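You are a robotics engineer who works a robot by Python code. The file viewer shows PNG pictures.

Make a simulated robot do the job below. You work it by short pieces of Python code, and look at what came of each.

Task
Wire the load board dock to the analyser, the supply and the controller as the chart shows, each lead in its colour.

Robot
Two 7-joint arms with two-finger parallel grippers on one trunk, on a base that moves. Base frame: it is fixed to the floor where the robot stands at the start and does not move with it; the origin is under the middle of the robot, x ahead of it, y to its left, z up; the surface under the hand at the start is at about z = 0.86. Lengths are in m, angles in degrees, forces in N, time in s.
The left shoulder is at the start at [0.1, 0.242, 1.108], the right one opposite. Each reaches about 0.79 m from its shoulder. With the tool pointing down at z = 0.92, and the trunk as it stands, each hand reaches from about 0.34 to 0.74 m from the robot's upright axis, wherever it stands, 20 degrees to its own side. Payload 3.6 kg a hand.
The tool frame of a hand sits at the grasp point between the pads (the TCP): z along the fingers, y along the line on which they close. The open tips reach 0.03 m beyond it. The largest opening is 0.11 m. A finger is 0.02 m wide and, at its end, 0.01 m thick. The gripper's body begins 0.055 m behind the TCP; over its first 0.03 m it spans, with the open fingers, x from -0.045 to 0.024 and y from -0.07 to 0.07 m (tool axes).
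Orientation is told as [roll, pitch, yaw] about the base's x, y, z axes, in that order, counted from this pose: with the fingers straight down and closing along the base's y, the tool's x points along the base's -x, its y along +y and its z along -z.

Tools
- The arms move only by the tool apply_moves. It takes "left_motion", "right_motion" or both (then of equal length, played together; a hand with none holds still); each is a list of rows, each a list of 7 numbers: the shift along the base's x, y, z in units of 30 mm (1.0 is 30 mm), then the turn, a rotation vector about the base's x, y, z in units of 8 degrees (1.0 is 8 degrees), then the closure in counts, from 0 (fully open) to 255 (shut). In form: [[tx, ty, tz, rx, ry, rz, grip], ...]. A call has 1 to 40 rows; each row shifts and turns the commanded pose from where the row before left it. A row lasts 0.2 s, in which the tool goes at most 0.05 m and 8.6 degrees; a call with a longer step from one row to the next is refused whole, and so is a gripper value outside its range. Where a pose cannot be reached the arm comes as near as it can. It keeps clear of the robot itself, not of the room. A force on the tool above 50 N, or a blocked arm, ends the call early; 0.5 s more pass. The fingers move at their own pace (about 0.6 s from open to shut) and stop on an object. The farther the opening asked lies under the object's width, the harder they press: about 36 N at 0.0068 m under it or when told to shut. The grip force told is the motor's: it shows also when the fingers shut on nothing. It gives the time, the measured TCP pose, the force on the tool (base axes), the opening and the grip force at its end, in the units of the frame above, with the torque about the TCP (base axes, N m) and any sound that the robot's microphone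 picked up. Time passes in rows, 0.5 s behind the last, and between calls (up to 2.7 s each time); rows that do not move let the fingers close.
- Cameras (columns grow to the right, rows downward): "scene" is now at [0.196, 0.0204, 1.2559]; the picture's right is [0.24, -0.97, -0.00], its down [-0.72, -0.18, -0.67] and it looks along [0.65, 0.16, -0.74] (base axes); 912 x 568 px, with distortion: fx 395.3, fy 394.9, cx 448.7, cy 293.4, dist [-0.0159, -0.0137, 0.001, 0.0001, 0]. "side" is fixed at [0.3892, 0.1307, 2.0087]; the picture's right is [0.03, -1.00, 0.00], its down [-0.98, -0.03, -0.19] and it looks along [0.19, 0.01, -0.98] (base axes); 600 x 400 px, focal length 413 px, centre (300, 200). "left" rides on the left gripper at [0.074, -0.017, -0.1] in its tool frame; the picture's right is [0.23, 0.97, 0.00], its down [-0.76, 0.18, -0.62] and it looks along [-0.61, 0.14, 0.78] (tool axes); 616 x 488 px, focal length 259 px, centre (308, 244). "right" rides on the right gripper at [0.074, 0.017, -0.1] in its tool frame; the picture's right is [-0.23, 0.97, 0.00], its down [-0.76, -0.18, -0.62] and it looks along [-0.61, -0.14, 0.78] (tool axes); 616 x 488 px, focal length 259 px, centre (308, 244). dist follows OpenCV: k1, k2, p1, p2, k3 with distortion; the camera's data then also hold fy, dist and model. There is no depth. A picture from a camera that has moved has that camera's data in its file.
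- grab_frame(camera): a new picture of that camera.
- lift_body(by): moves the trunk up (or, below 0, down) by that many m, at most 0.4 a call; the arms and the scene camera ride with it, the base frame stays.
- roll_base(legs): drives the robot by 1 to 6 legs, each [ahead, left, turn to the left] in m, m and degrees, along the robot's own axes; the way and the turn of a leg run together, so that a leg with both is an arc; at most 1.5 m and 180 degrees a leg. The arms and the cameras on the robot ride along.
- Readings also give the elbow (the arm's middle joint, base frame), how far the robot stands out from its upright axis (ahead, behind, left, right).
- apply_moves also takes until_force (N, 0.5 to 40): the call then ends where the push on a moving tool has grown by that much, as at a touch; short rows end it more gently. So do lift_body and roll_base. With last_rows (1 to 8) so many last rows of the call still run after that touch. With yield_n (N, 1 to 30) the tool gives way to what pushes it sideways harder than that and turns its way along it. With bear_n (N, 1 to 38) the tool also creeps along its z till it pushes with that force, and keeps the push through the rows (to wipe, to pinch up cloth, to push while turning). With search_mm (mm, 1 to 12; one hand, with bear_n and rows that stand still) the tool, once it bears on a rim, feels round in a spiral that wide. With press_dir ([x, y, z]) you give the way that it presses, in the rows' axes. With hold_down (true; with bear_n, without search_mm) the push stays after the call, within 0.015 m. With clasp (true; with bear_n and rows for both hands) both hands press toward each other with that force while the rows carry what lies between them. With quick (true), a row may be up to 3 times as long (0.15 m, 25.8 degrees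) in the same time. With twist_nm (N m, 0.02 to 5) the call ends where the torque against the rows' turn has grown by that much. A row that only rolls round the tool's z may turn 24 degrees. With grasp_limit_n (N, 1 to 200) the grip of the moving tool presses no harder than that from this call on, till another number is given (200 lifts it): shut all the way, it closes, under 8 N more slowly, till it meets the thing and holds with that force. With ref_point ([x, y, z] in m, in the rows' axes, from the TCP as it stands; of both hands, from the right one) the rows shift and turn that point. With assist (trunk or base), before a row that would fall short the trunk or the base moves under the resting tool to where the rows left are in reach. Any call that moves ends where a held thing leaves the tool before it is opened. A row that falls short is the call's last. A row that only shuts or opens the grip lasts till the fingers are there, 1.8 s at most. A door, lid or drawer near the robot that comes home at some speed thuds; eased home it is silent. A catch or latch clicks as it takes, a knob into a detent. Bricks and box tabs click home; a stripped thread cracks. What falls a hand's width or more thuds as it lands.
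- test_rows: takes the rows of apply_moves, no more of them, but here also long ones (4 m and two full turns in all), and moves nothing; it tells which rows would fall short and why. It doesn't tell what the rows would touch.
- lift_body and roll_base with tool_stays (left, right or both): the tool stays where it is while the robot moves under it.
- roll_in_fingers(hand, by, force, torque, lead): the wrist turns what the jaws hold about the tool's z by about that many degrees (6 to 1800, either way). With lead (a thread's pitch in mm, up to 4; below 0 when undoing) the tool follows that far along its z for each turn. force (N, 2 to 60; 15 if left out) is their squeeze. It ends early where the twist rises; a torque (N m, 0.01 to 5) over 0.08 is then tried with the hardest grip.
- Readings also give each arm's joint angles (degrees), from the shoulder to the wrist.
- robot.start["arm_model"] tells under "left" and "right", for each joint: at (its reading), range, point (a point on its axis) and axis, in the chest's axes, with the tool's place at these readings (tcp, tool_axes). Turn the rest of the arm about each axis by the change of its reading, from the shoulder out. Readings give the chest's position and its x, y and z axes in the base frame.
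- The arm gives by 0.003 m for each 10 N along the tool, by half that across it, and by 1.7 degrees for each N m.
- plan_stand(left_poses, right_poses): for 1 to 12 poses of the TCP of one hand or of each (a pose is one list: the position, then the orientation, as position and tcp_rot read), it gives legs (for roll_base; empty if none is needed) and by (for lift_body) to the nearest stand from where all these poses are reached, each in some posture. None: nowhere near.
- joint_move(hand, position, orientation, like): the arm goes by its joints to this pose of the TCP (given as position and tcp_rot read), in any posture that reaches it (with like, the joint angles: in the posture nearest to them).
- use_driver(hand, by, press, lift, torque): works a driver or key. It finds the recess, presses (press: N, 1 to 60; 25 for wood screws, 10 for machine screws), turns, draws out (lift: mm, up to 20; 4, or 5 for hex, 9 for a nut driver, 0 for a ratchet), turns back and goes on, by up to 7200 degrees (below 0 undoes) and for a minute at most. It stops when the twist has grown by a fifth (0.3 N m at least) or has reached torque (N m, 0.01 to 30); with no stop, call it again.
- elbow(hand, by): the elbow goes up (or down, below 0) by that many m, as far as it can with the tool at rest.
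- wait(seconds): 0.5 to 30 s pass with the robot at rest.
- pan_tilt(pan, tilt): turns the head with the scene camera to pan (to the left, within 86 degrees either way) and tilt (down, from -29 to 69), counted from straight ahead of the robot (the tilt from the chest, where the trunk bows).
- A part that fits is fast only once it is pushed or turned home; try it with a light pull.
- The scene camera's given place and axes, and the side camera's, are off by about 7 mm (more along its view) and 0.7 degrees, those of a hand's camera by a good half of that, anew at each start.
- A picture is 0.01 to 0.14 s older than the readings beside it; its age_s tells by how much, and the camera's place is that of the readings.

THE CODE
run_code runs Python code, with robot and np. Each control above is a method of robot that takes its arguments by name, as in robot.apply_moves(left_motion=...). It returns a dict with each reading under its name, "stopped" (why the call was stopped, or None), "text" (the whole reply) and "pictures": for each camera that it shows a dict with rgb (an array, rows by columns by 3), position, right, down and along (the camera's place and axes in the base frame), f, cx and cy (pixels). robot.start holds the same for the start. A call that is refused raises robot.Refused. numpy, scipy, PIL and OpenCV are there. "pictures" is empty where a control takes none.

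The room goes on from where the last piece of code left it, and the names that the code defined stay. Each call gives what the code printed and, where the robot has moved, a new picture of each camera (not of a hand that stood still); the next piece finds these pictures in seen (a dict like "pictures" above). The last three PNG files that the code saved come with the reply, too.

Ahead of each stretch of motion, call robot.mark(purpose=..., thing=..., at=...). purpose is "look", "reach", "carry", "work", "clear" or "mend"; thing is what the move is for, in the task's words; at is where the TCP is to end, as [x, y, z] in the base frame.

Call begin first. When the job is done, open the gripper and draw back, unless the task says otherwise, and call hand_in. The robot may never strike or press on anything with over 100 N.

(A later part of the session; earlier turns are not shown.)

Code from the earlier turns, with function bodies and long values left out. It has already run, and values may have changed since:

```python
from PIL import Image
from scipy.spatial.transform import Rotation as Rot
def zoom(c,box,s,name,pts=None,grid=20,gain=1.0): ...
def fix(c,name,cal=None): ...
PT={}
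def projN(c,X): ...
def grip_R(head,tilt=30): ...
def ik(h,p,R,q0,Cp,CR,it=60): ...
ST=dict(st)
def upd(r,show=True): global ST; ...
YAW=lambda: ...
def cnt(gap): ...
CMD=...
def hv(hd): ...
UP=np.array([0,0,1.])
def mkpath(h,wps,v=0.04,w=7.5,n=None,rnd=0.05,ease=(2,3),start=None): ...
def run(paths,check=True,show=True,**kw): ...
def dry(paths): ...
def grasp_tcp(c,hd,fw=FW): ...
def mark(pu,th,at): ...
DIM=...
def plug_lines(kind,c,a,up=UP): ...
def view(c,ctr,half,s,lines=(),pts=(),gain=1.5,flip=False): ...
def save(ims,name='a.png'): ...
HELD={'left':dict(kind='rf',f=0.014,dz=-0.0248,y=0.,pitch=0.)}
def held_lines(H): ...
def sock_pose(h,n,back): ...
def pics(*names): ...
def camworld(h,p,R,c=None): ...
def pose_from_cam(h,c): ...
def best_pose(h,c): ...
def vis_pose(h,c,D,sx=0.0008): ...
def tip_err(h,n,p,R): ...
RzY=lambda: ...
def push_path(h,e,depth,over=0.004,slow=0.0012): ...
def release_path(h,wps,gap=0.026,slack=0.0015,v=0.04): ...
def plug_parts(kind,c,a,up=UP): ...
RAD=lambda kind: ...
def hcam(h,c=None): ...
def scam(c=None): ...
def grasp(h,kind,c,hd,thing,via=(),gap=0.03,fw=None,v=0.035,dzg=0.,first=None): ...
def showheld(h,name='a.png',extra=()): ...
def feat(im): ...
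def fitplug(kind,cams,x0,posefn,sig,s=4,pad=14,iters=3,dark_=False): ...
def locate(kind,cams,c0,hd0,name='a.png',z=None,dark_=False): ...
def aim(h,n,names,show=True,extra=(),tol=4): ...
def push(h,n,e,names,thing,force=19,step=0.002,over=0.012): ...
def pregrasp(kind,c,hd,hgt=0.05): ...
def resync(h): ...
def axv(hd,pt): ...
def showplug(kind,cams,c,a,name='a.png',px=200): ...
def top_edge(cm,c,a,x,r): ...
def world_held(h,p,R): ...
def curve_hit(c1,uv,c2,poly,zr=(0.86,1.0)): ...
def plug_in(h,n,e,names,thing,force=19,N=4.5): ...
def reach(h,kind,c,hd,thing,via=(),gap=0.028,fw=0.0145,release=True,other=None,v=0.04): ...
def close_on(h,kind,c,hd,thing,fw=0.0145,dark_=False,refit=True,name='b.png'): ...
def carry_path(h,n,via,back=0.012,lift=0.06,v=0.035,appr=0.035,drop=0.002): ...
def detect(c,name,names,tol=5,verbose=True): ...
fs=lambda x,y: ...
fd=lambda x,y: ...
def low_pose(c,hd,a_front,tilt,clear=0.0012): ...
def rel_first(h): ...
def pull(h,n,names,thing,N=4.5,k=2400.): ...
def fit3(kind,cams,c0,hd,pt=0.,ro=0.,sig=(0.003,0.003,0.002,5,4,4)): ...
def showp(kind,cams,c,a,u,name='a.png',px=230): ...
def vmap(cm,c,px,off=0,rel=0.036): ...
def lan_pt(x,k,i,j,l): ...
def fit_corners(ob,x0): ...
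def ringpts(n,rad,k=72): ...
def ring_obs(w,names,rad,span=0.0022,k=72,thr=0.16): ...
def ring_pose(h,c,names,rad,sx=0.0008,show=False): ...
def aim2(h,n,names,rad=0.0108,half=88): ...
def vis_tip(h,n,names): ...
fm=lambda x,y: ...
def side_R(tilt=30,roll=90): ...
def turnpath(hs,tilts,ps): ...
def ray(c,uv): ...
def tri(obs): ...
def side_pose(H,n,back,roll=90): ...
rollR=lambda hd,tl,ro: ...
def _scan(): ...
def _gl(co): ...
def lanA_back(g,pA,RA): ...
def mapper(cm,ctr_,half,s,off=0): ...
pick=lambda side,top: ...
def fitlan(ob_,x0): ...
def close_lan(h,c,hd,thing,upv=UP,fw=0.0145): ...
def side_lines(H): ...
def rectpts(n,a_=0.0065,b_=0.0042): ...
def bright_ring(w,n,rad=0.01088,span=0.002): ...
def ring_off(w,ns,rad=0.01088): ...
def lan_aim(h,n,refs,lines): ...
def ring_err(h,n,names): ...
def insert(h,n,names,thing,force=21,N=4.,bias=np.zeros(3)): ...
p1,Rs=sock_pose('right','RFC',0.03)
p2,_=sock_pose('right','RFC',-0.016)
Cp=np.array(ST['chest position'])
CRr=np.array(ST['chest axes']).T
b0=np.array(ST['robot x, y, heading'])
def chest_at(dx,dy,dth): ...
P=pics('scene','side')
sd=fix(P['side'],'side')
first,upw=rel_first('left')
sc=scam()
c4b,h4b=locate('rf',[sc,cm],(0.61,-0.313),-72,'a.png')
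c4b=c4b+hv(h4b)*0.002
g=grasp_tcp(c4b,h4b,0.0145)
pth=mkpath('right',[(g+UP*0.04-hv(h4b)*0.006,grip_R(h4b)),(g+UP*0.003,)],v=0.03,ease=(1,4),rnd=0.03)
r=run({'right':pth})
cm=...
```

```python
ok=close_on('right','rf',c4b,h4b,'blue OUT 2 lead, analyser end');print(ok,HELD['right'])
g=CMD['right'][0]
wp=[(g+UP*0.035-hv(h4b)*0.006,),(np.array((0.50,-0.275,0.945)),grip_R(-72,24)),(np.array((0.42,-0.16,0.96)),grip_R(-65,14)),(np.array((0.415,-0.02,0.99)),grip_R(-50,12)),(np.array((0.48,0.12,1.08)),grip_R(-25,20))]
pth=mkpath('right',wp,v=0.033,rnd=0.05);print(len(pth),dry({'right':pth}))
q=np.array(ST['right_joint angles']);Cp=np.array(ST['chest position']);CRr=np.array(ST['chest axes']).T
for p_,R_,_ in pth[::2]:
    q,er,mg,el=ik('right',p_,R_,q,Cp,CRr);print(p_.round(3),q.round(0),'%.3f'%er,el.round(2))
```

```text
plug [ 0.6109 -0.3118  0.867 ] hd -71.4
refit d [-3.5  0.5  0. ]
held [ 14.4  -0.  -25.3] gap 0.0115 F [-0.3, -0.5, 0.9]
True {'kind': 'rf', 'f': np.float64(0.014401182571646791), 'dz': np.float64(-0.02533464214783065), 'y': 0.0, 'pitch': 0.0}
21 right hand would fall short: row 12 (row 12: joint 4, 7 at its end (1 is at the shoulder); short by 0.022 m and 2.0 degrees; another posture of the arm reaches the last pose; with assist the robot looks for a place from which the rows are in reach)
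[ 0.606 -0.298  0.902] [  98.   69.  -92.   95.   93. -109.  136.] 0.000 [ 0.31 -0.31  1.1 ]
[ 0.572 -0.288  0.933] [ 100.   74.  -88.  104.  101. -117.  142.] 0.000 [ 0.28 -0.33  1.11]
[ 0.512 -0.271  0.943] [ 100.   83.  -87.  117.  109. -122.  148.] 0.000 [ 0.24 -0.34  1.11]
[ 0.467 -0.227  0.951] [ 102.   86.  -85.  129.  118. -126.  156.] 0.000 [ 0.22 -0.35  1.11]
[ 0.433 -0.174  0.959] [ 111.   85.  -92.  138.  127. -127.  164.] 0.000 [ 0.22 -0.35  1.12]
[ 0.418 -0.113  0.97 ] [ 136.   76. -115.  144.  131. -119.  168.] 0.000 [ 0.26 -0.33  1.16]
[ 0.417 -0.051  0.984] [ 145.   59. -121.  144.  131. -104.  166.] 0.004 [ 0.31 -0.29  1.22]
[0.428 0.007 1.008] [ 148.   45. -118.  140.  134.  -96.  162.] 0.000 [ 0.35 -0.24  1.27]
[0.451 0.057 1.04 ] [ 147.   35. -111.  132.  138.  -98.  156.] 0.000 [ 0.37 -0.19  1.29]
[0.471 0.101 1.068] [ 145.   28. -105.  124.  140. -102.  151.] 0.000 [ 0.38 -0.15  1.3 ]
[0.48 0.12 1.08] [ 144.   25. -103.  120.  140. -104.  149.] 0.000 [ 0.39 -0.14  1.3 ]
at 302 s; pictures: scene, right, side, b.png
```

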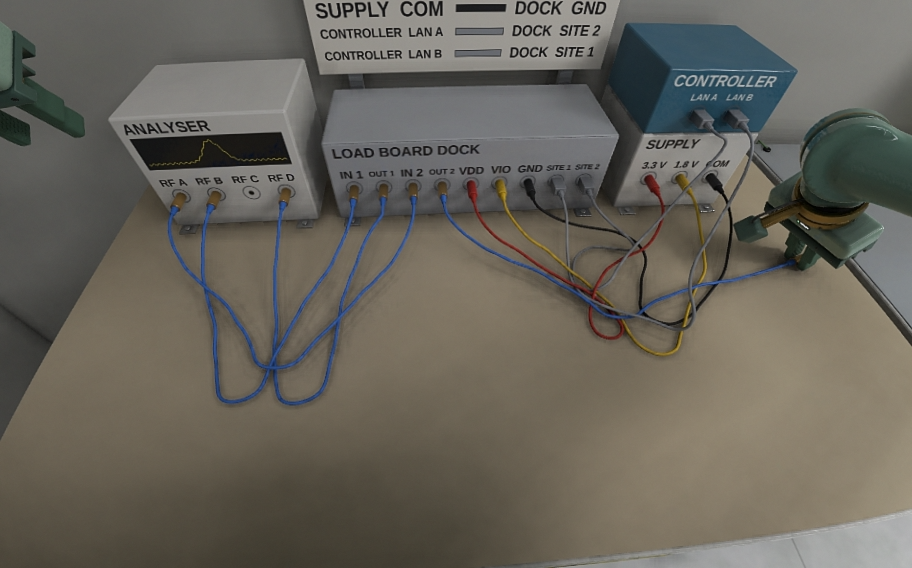

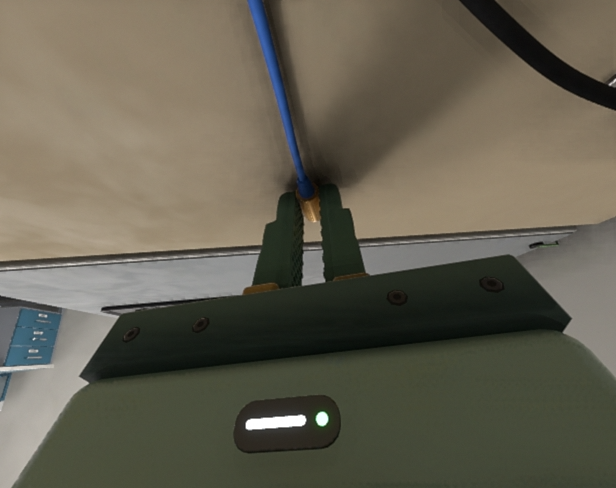

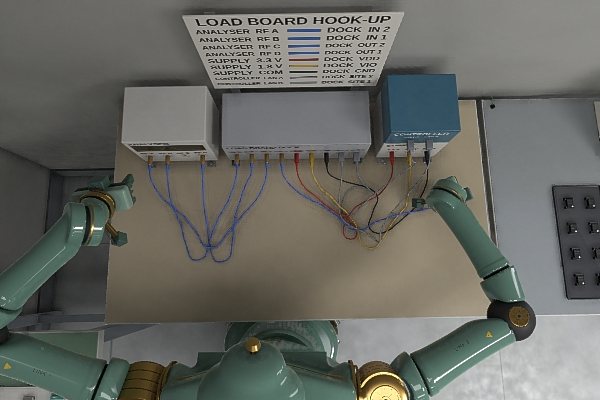

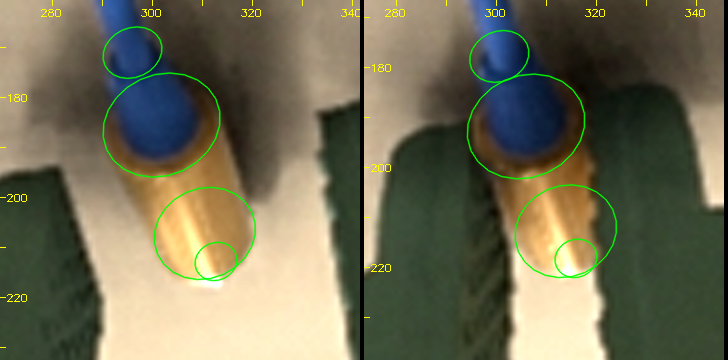

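```python
wp=[(g+UP*0.035-hv(h4b)*0.006,),(np.array((0.50,-0.275,0.945)),grip_R(-68,22)),(np.array((0.42,-0.16,0.955)),grip_R(-55,8)),(np.array((0.42,-0.02,0.985)),grip_R(-40,5)),(np.array((0.485,0.12,1.08)),grip_R(-20,18))]
pth=mkpath('right',wp,v=0.033,rnd=0.05);print(len(pth))
mark('carry','blue OUT 2 lead to RF C',pth[-1][0])
r=run({'right':pth})
```

```text
21
t 306.4 stopped: None
  > right joints allow a turn about the tool's z of: [50.0, -360.0]
  right [0.4826, 0.1202, 1.08] [-0.3, -17.8, -19.6] F [-0.1, 0.6, -0.1] T [0.0, 0.0, 0.01] gap 0.0115 gf 36.2 q [ 132   27  -90  119  142 -118  152]
  meas-cmd right [-2.4  0.2  0. ] [-0.2   0.28  0.31]
at 306 s; pictures: scene, right, side
```

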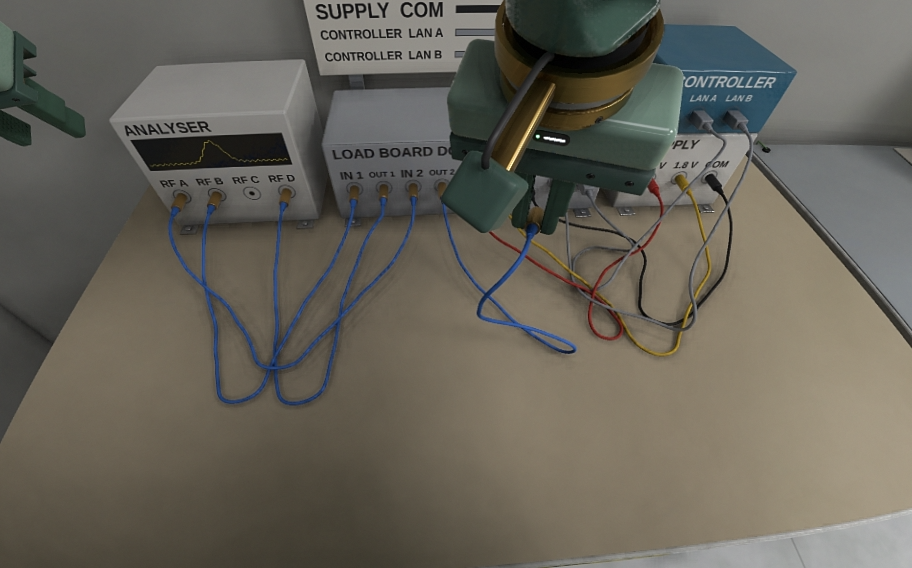

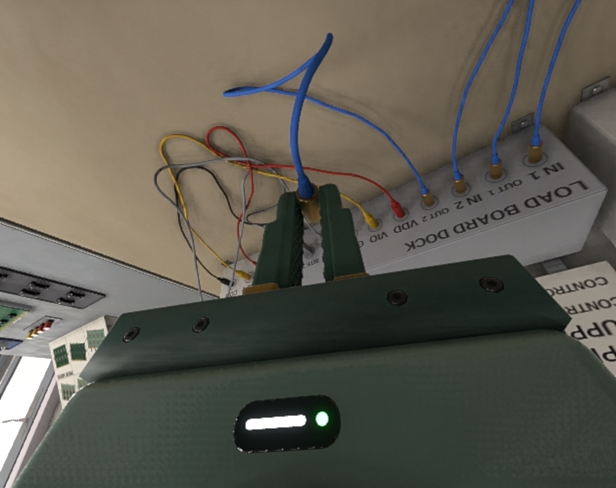

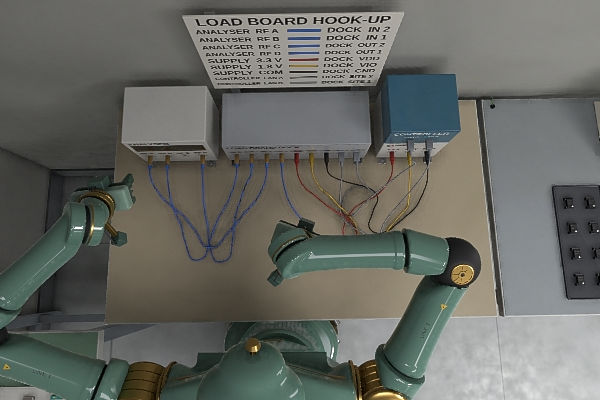

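```python
mark('carry','blue OUT 2 lead to RF C',np.array([0.487,0.313,1.08]))
r=upd(robot.roll_base(legs=[[0.01,0.08,15]]))
print(ST['robot x, y, heading'],ST['left_elbow'],ST['right_elbow'])
resync('left');resync('right')
c=pics('right')['right'];pv,Rv,dx,rs,ob_=ring_pose('right',c,['RFA','RFB','RFC','RFD','IN1','OUT1','IN2','OUT2'],0.01088,show=True);print(dx*1000)
w=hcam('right',c);sc=scam()
Image.fromarray(view(w,[308,200],200,2,pts=[PT[k] for k in PT])).save('a.png')
Image.fromarray(view(sc,projN(sc,PT['IN1']),200,2,pts=[PT[k] for k in PT])).save('b.png')
```

```text
t 307.9 stopped: None
  left [0.4713, 0.7569, 1.0978] [0.0, -36.2, 24.4] F [0.0, 0.1, 1.0] T [-0.02, -0.01, -0.02] gap 0.0399 gf 0.0 q [ 148   65 -117  116 -124   90 -148]
  right [0.486, 0.3186, 1.0798] [-0.3, -17.8, -4.4] F [-0.5, 0.8, 0.3] T [-0.02, -0.01, 0.01] gap 0.0115 gf 35.9 q [ 132   27  -91  119  142 -118  152]
[0.0501, 0.2806, 16.9] [0.1087, 0.8333, 1.2143] [0.4954, 0.0397, 1.2529]
ring n {'RFA': 44, 'RFB': 35, 'RFC': 47, 'RFD': 38, 'IN1': 0, 'OUT1': 0, 'IN2': 0, 'OUT2': 0} rms mm 0.09 rad 0.01078
[-0.4732 -1.1604 -0.88  ]
at 308 s; pictures: scene, right, left, side, a.png, b.png
```

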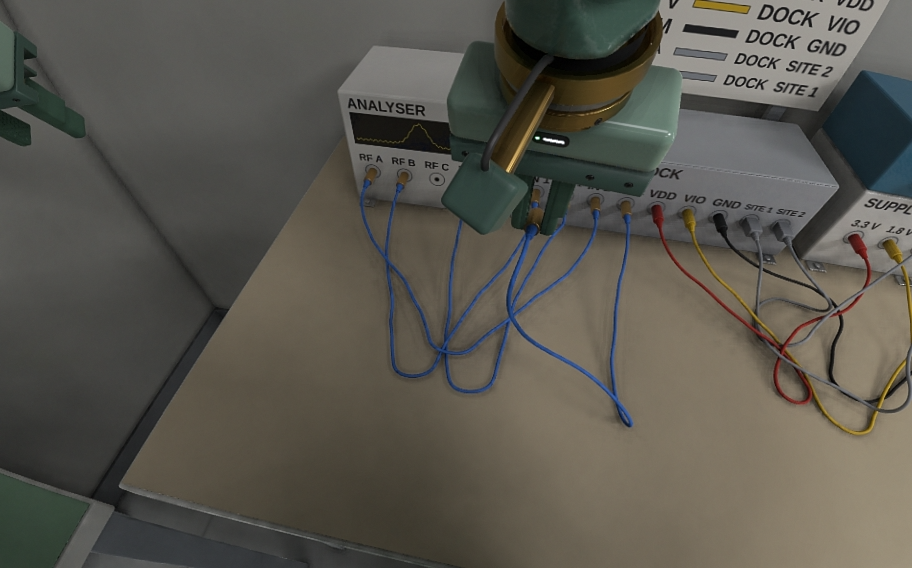

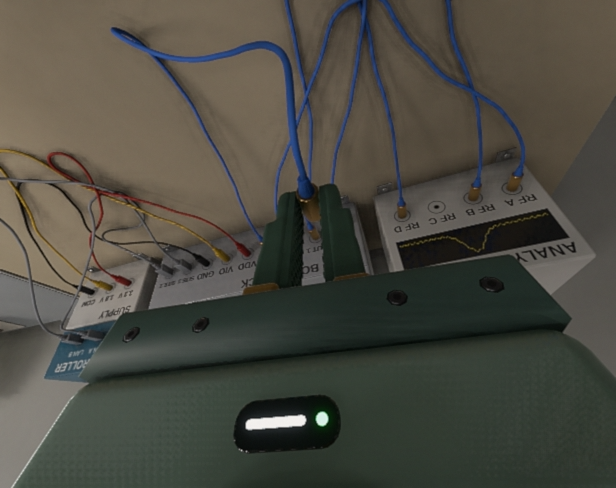

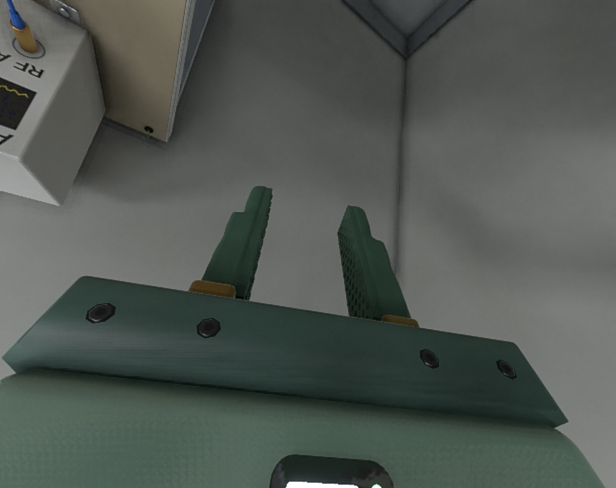

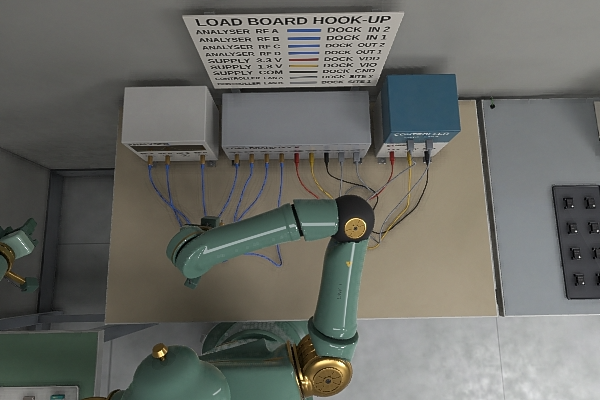

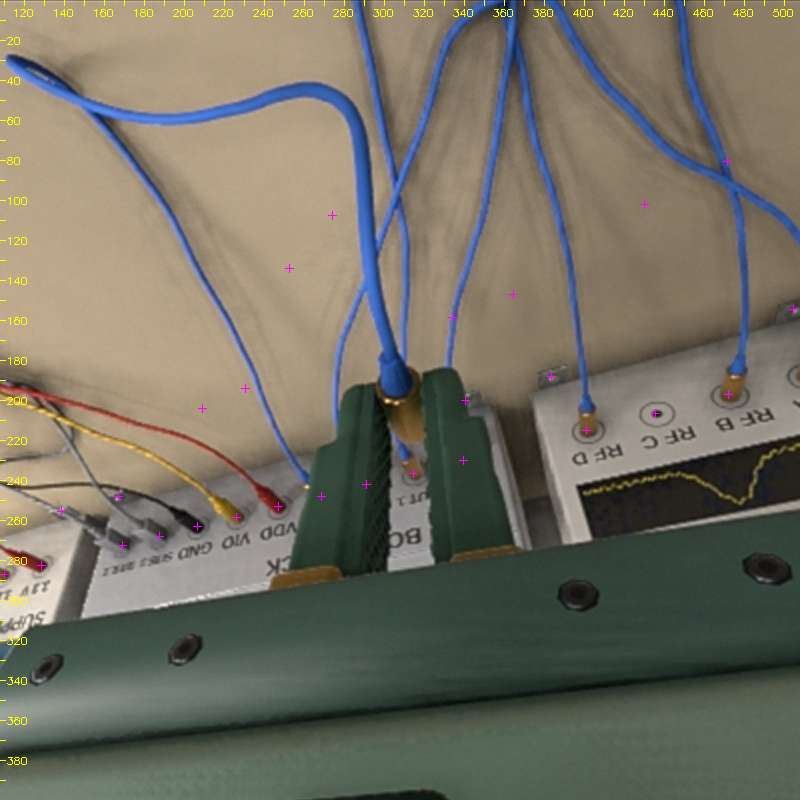

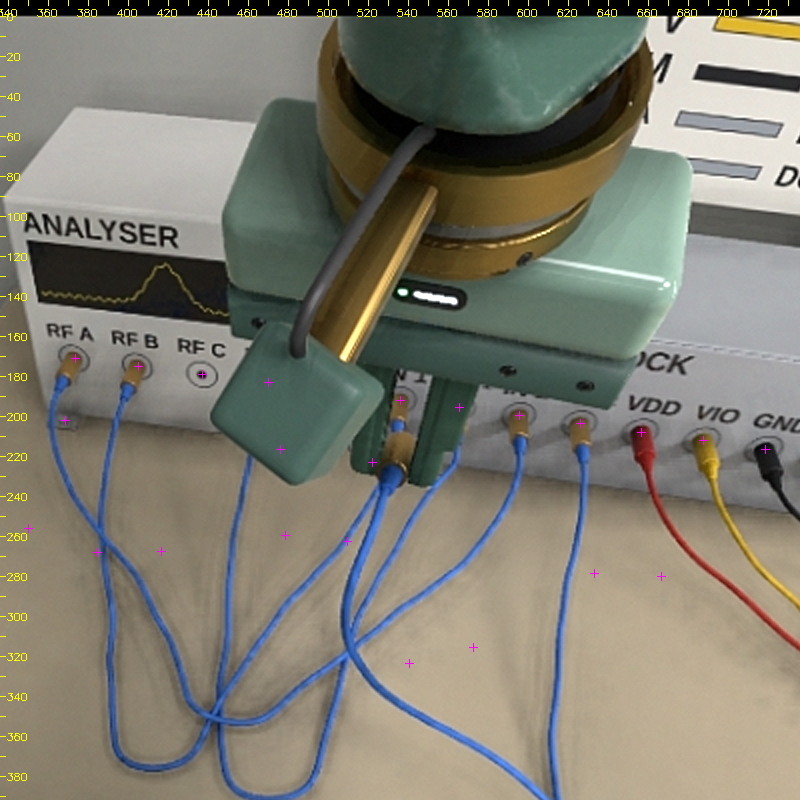

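```python
p,Rs=sock_pose('right','RFC',0.012)
pth=mkpath('right',[((0.57,0.42,1.05),grip_R(2,27)),((0.622,0.448,0.985),Rs),(p-hv(YAW())*0.02+UP*0.004,Rs),(p,Rs)],v=0.032,rnd=0.04)
print(len(pth),dry({'right':pth+[(p+hv(YAW())*0.03,Rs,255)]}))
mark('carry','blue OUT 2 lead to RF C',p)
r=run({'right':pth});print(ST['right_elbow'])
if r: e,c=aim2('right','RFC',['RFA','RFB','RFC','RFD'],half=132)
```

```text
12 every row is in reach
t 310.8 stopped: None
  > right joints allow a turn about the tool's z of: [50.0, -290.0]
  right [0.664, 0.4464, 0.9393] [0.4, -29.9, 1.9] F [-0.3, 0.2, -0.8] T [-0.01, -0.05, 0.01] gap 0.0115 gf 36.1 q [ 101    7  -89   76   92 -105  118]
  meas-cmd right [ 1.2 -3.1 -1.3] [ 0.34  0.11 -0.13]
[0.5184, 0.157, 1.1049]
ring n {'RFA': 43, 'RFB': 29, 'RFC': 19, 'RFD': 23} rms mm 0.04 rad 0.01091
vis-meas [ 1.3 -0.4  0.6] tip err [-10.5   -3.72  -0.85] cmd [-12.   0.   0.]
at 311 s; pictures: scene, right, side, a.png
```

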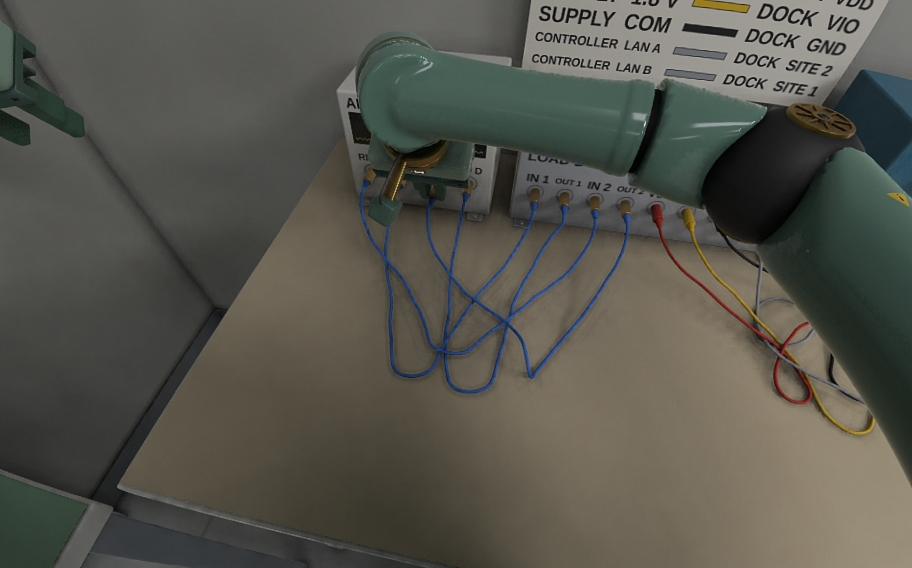

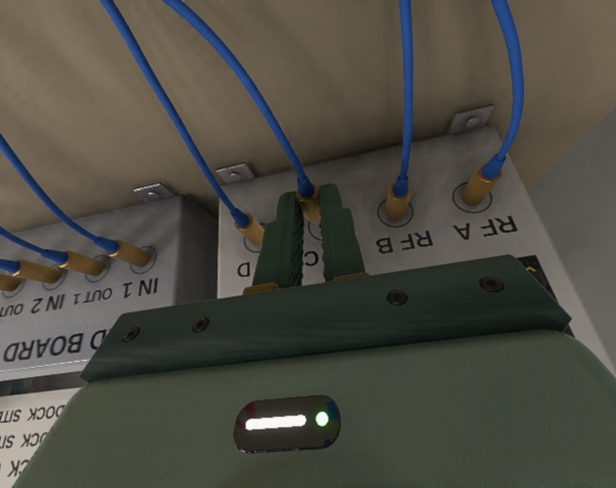

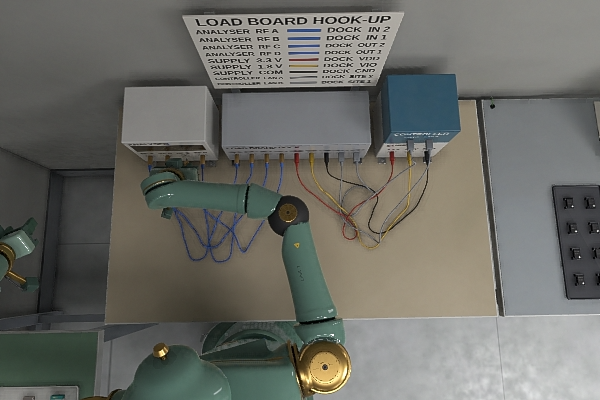

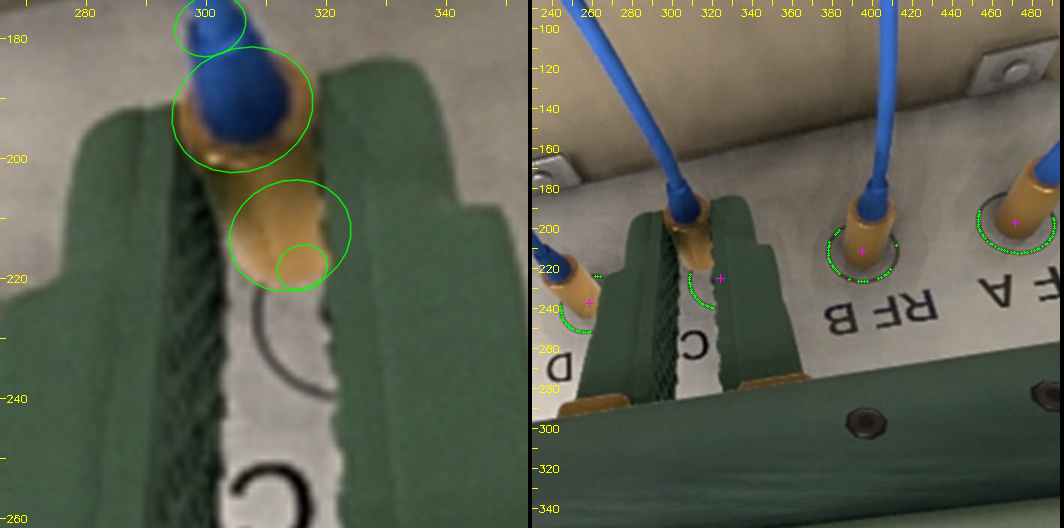

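```python
HELD['right']['dz']=-0.0256
ok=insert('right','RFC',['RFA','RFB','RFC','RFD'],'blue OUT 2 lead into RF C',N=5);print(ok)
```

```text
e [-10.5   -3.72  -1.11] n 116
  e [-4.46 -0.7   0.11] n 106
push: stopped in row 13 (r of 14 ['heard: snap'] F [-5.5, -4.7, 1.0] T [-0.11, 0.1, -0.16] tip [6.53 0.22 0.5 ] res 0.03 gap 0.0115
pull: [3.27, -2.86, -0.66] [] tip [6.52 0.23 0.53]
True
at 316 s; pictures: scene, right, side
```

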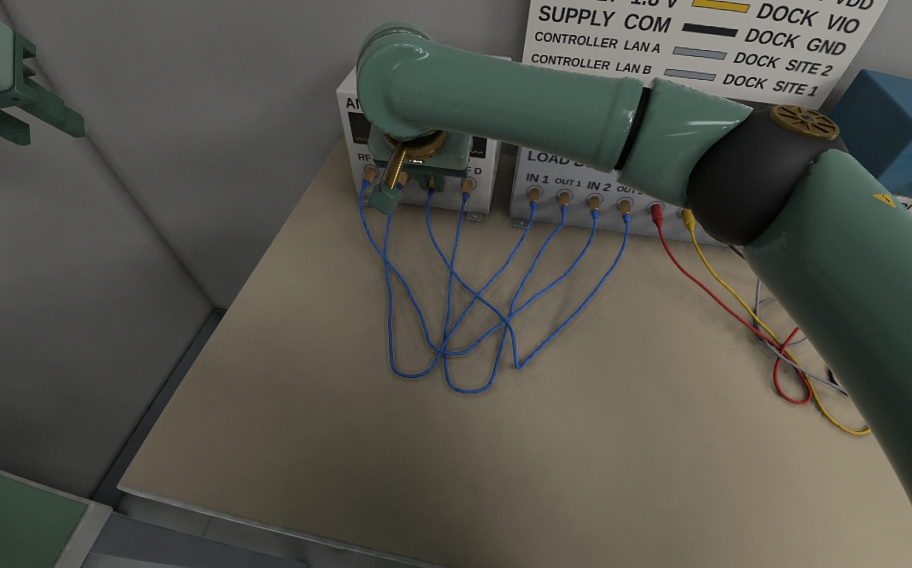

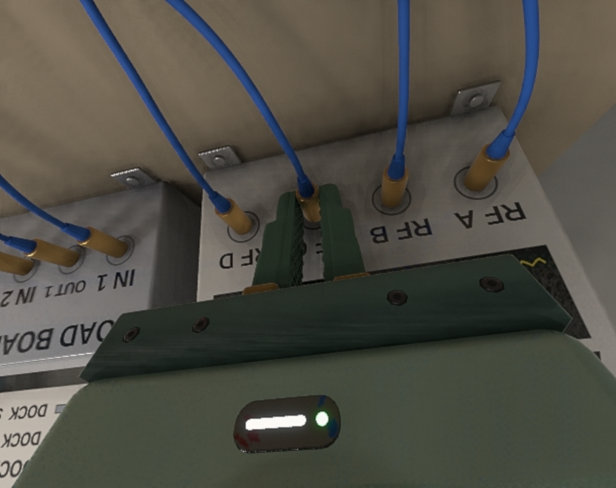

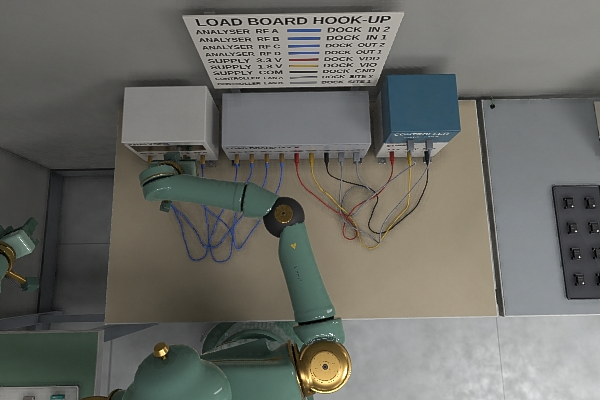

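```python
first,upw=rel_first('right')
pth=first+mkpath('right',[upw,((0.59,0.36,1.07),grip_R(4,30),cnt(0.05)),((0.56,0.02,1.13),grip_R(8,36),0)],start=first[-1],rnd=0.05,ease=(1,3))
mark('clear','blue OUT 2 lead in RF C',pth[-1][0]);print(len(pth))
r=run({'right':pth,'left':[(CMD['left'][0],CMD['left'][1],CMD['left'][2])]*len(pth)} if False else {'right':pth});print(ST['right_elbow'])
P=pics('scene','side','right');sc=scam(P['scene']);sd=fix(P['side'],'side');hc=hcam('right',P['right'])
KIND={n:('rf' if n[:2] in('RF','IN','OU') else 'lan' if n[:3] in('SIT','LAN') else 'ban') for n in ['RFA','RFB','RFC','RFD','IN1','OUT1','IN2','OUT2','VDD','VIO','GND','SITE1','SITE2','V33','V18','COM','LANA','LANB']}
def tiles(cm,names,half,s):
    return [view(cm,projN(cm,PT[n]-hv(YAW())*0.012),half,s,plug_lines(KIND[n],PT[n]-hv(YAW())*DIM[KIND[n]]['L']/2,hv(YAW()))[:2],gain=1.7) for n in names]
ks=list(KIND);save(tiles(sc,ks[:8],16,6),'a.png');save(tiles(sc,ks[8:13],18,5.4)+tiles(hc,ks[13:],16,6),'b.png')
```

```text
19
t 320.6 stopped: None
  > right joints allow a turn about the tool's z of: [80.0, -260.0]
  right [0.5607, 0.0197, 1.1312] [0.0, -36.6, 8.2] F [-0.2, -0.4, 0.9] T [-0.02, 0.01, 0.0] gap 0.1085 gf 0.1 q [ 124   89  -71  132  129 -119   90]
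  meas-cmd right [ 0.7 -0.3  1.2] [ 0.08 -0.59  0.2 ]
[0.3337, -0.2152, 1.1331]
at 321 s; pictures: scene, right, side, a.png, b.png
```

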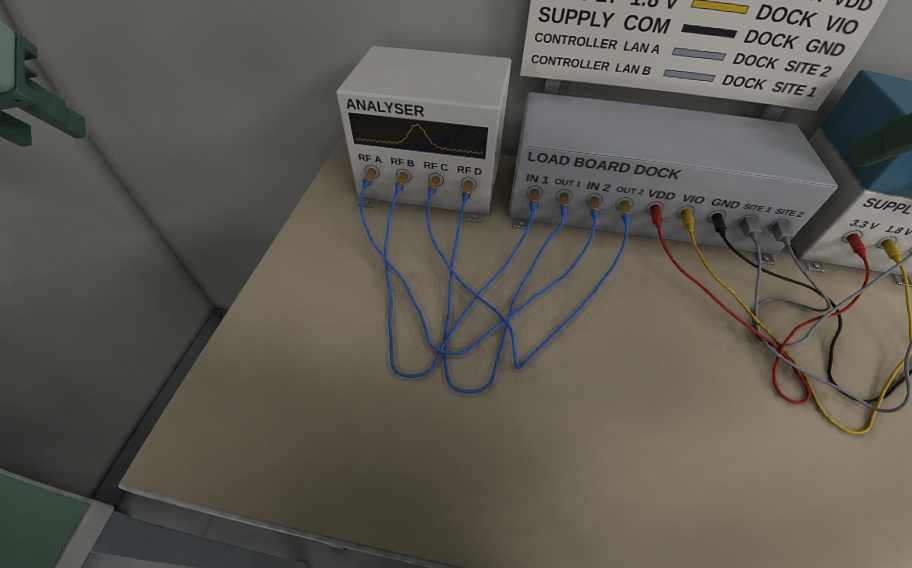

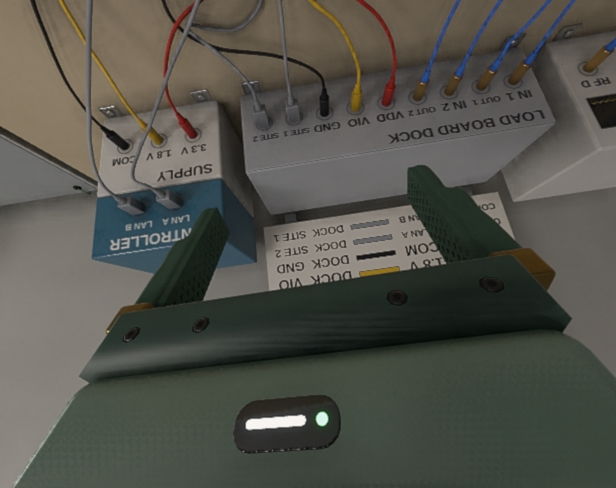

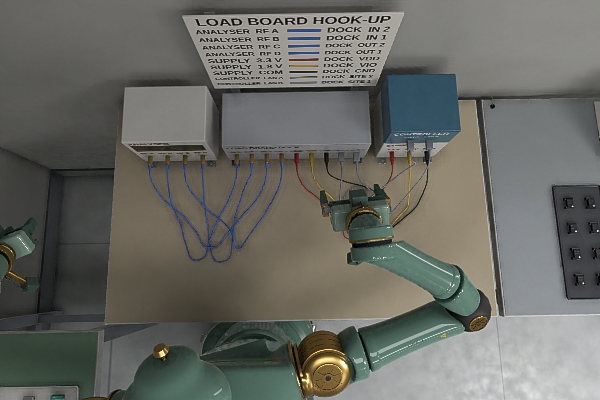

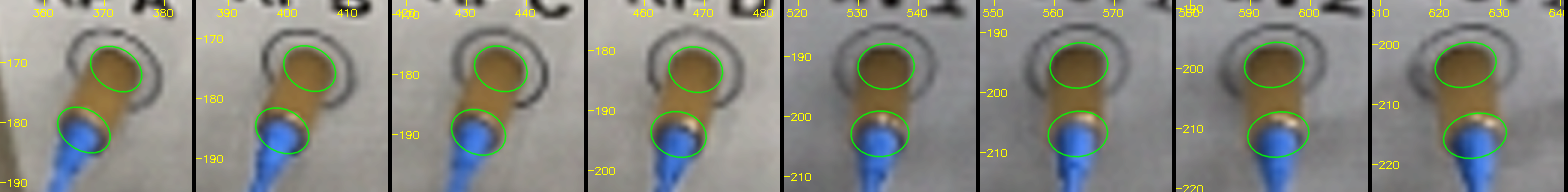

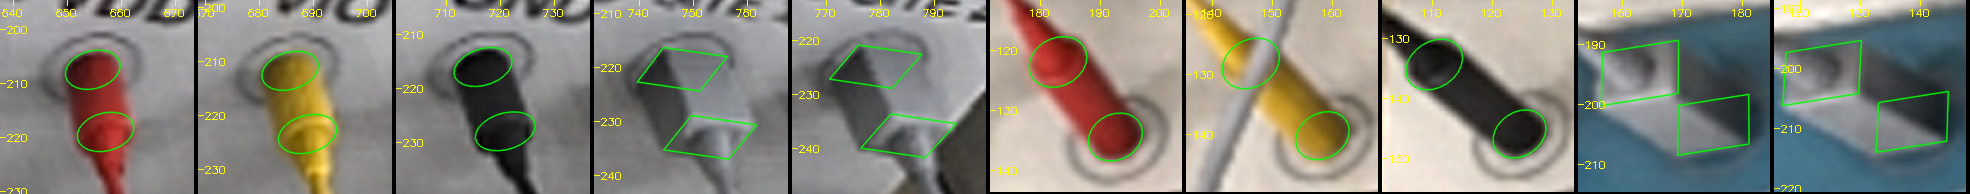

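```python
zoom(sd,(175,5,415,95),6,'a.png',grid=0,gain=1.1);zoom(sc,(340,140,700,410),4,'b.png',grid=0,gain=1.3)
print(ST['left_finger_gap'],ST['right_finger_gap'],ST['left_force'],ST['right_force'])
```

```text
0.0399 0.1085 [0.2, -0.3, 0.3] [-0.2, -0.4, 0.9]
at 321 s; pictures: a.png, b.png
```

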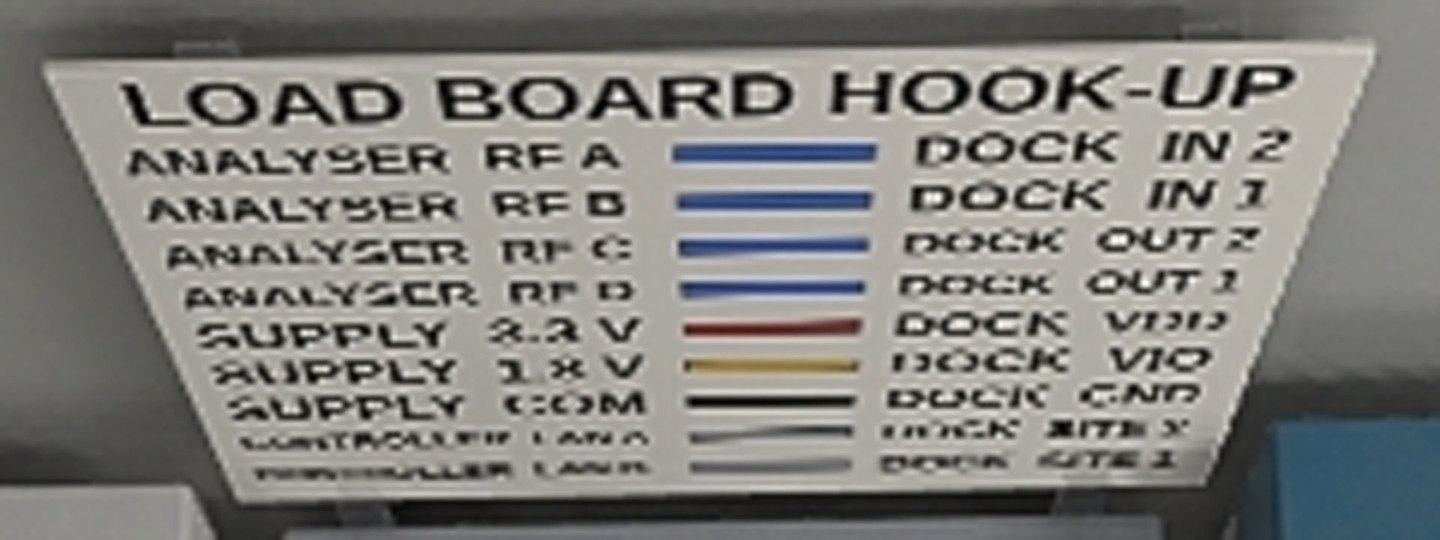

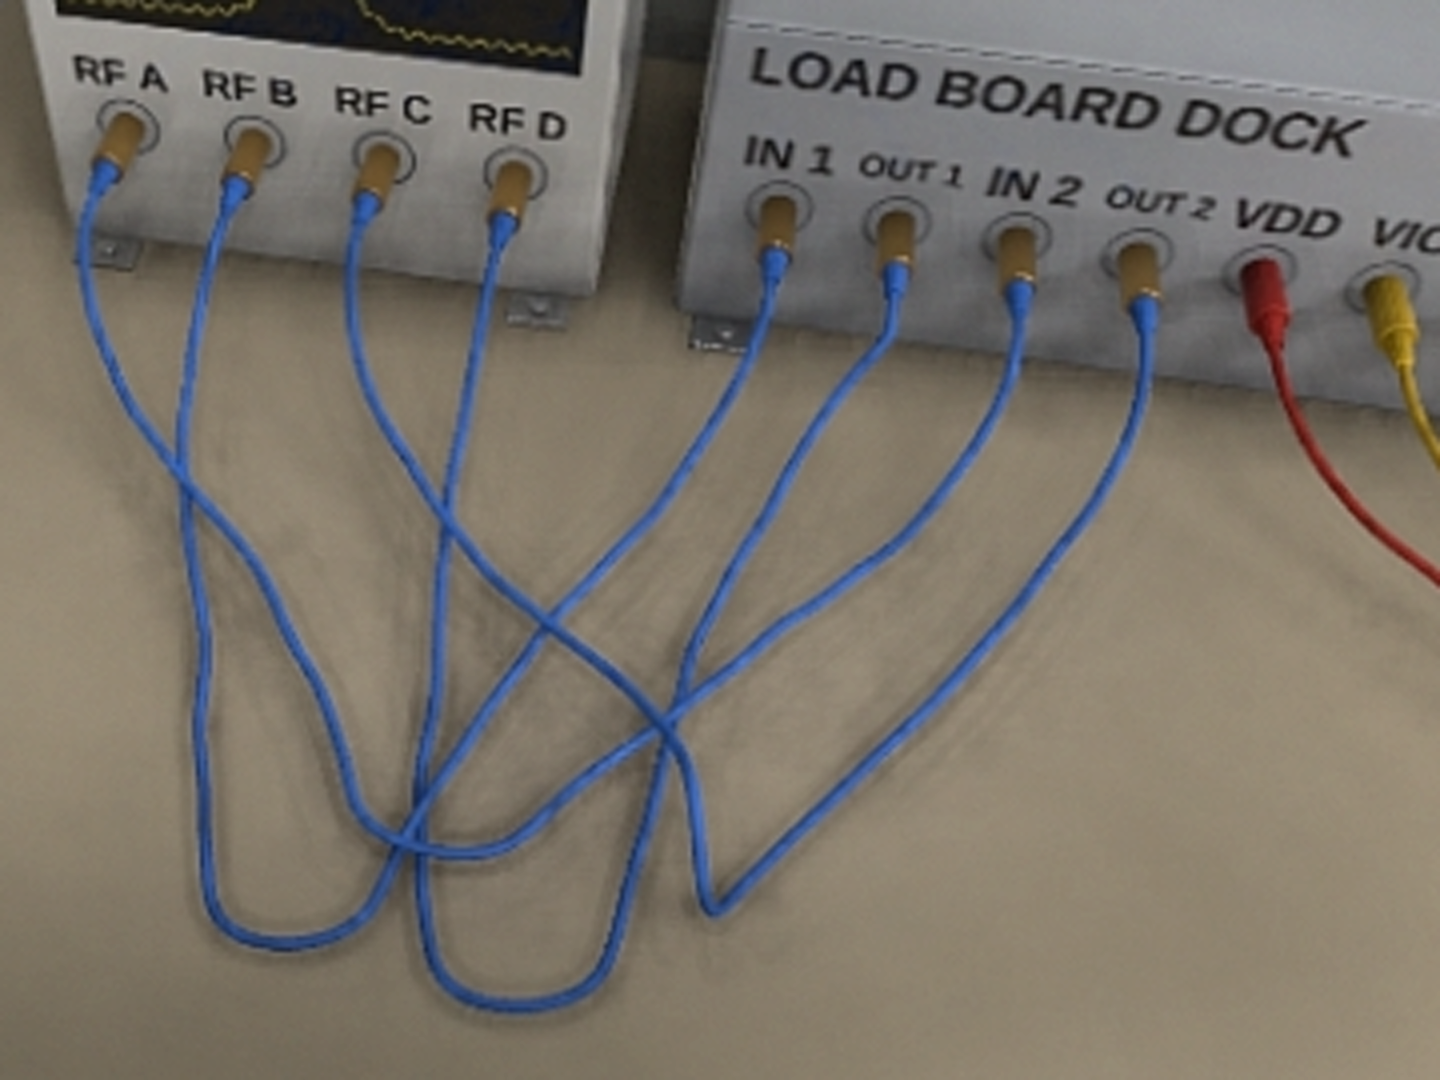

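Request:
hand_in()

```text
Handed in.
```

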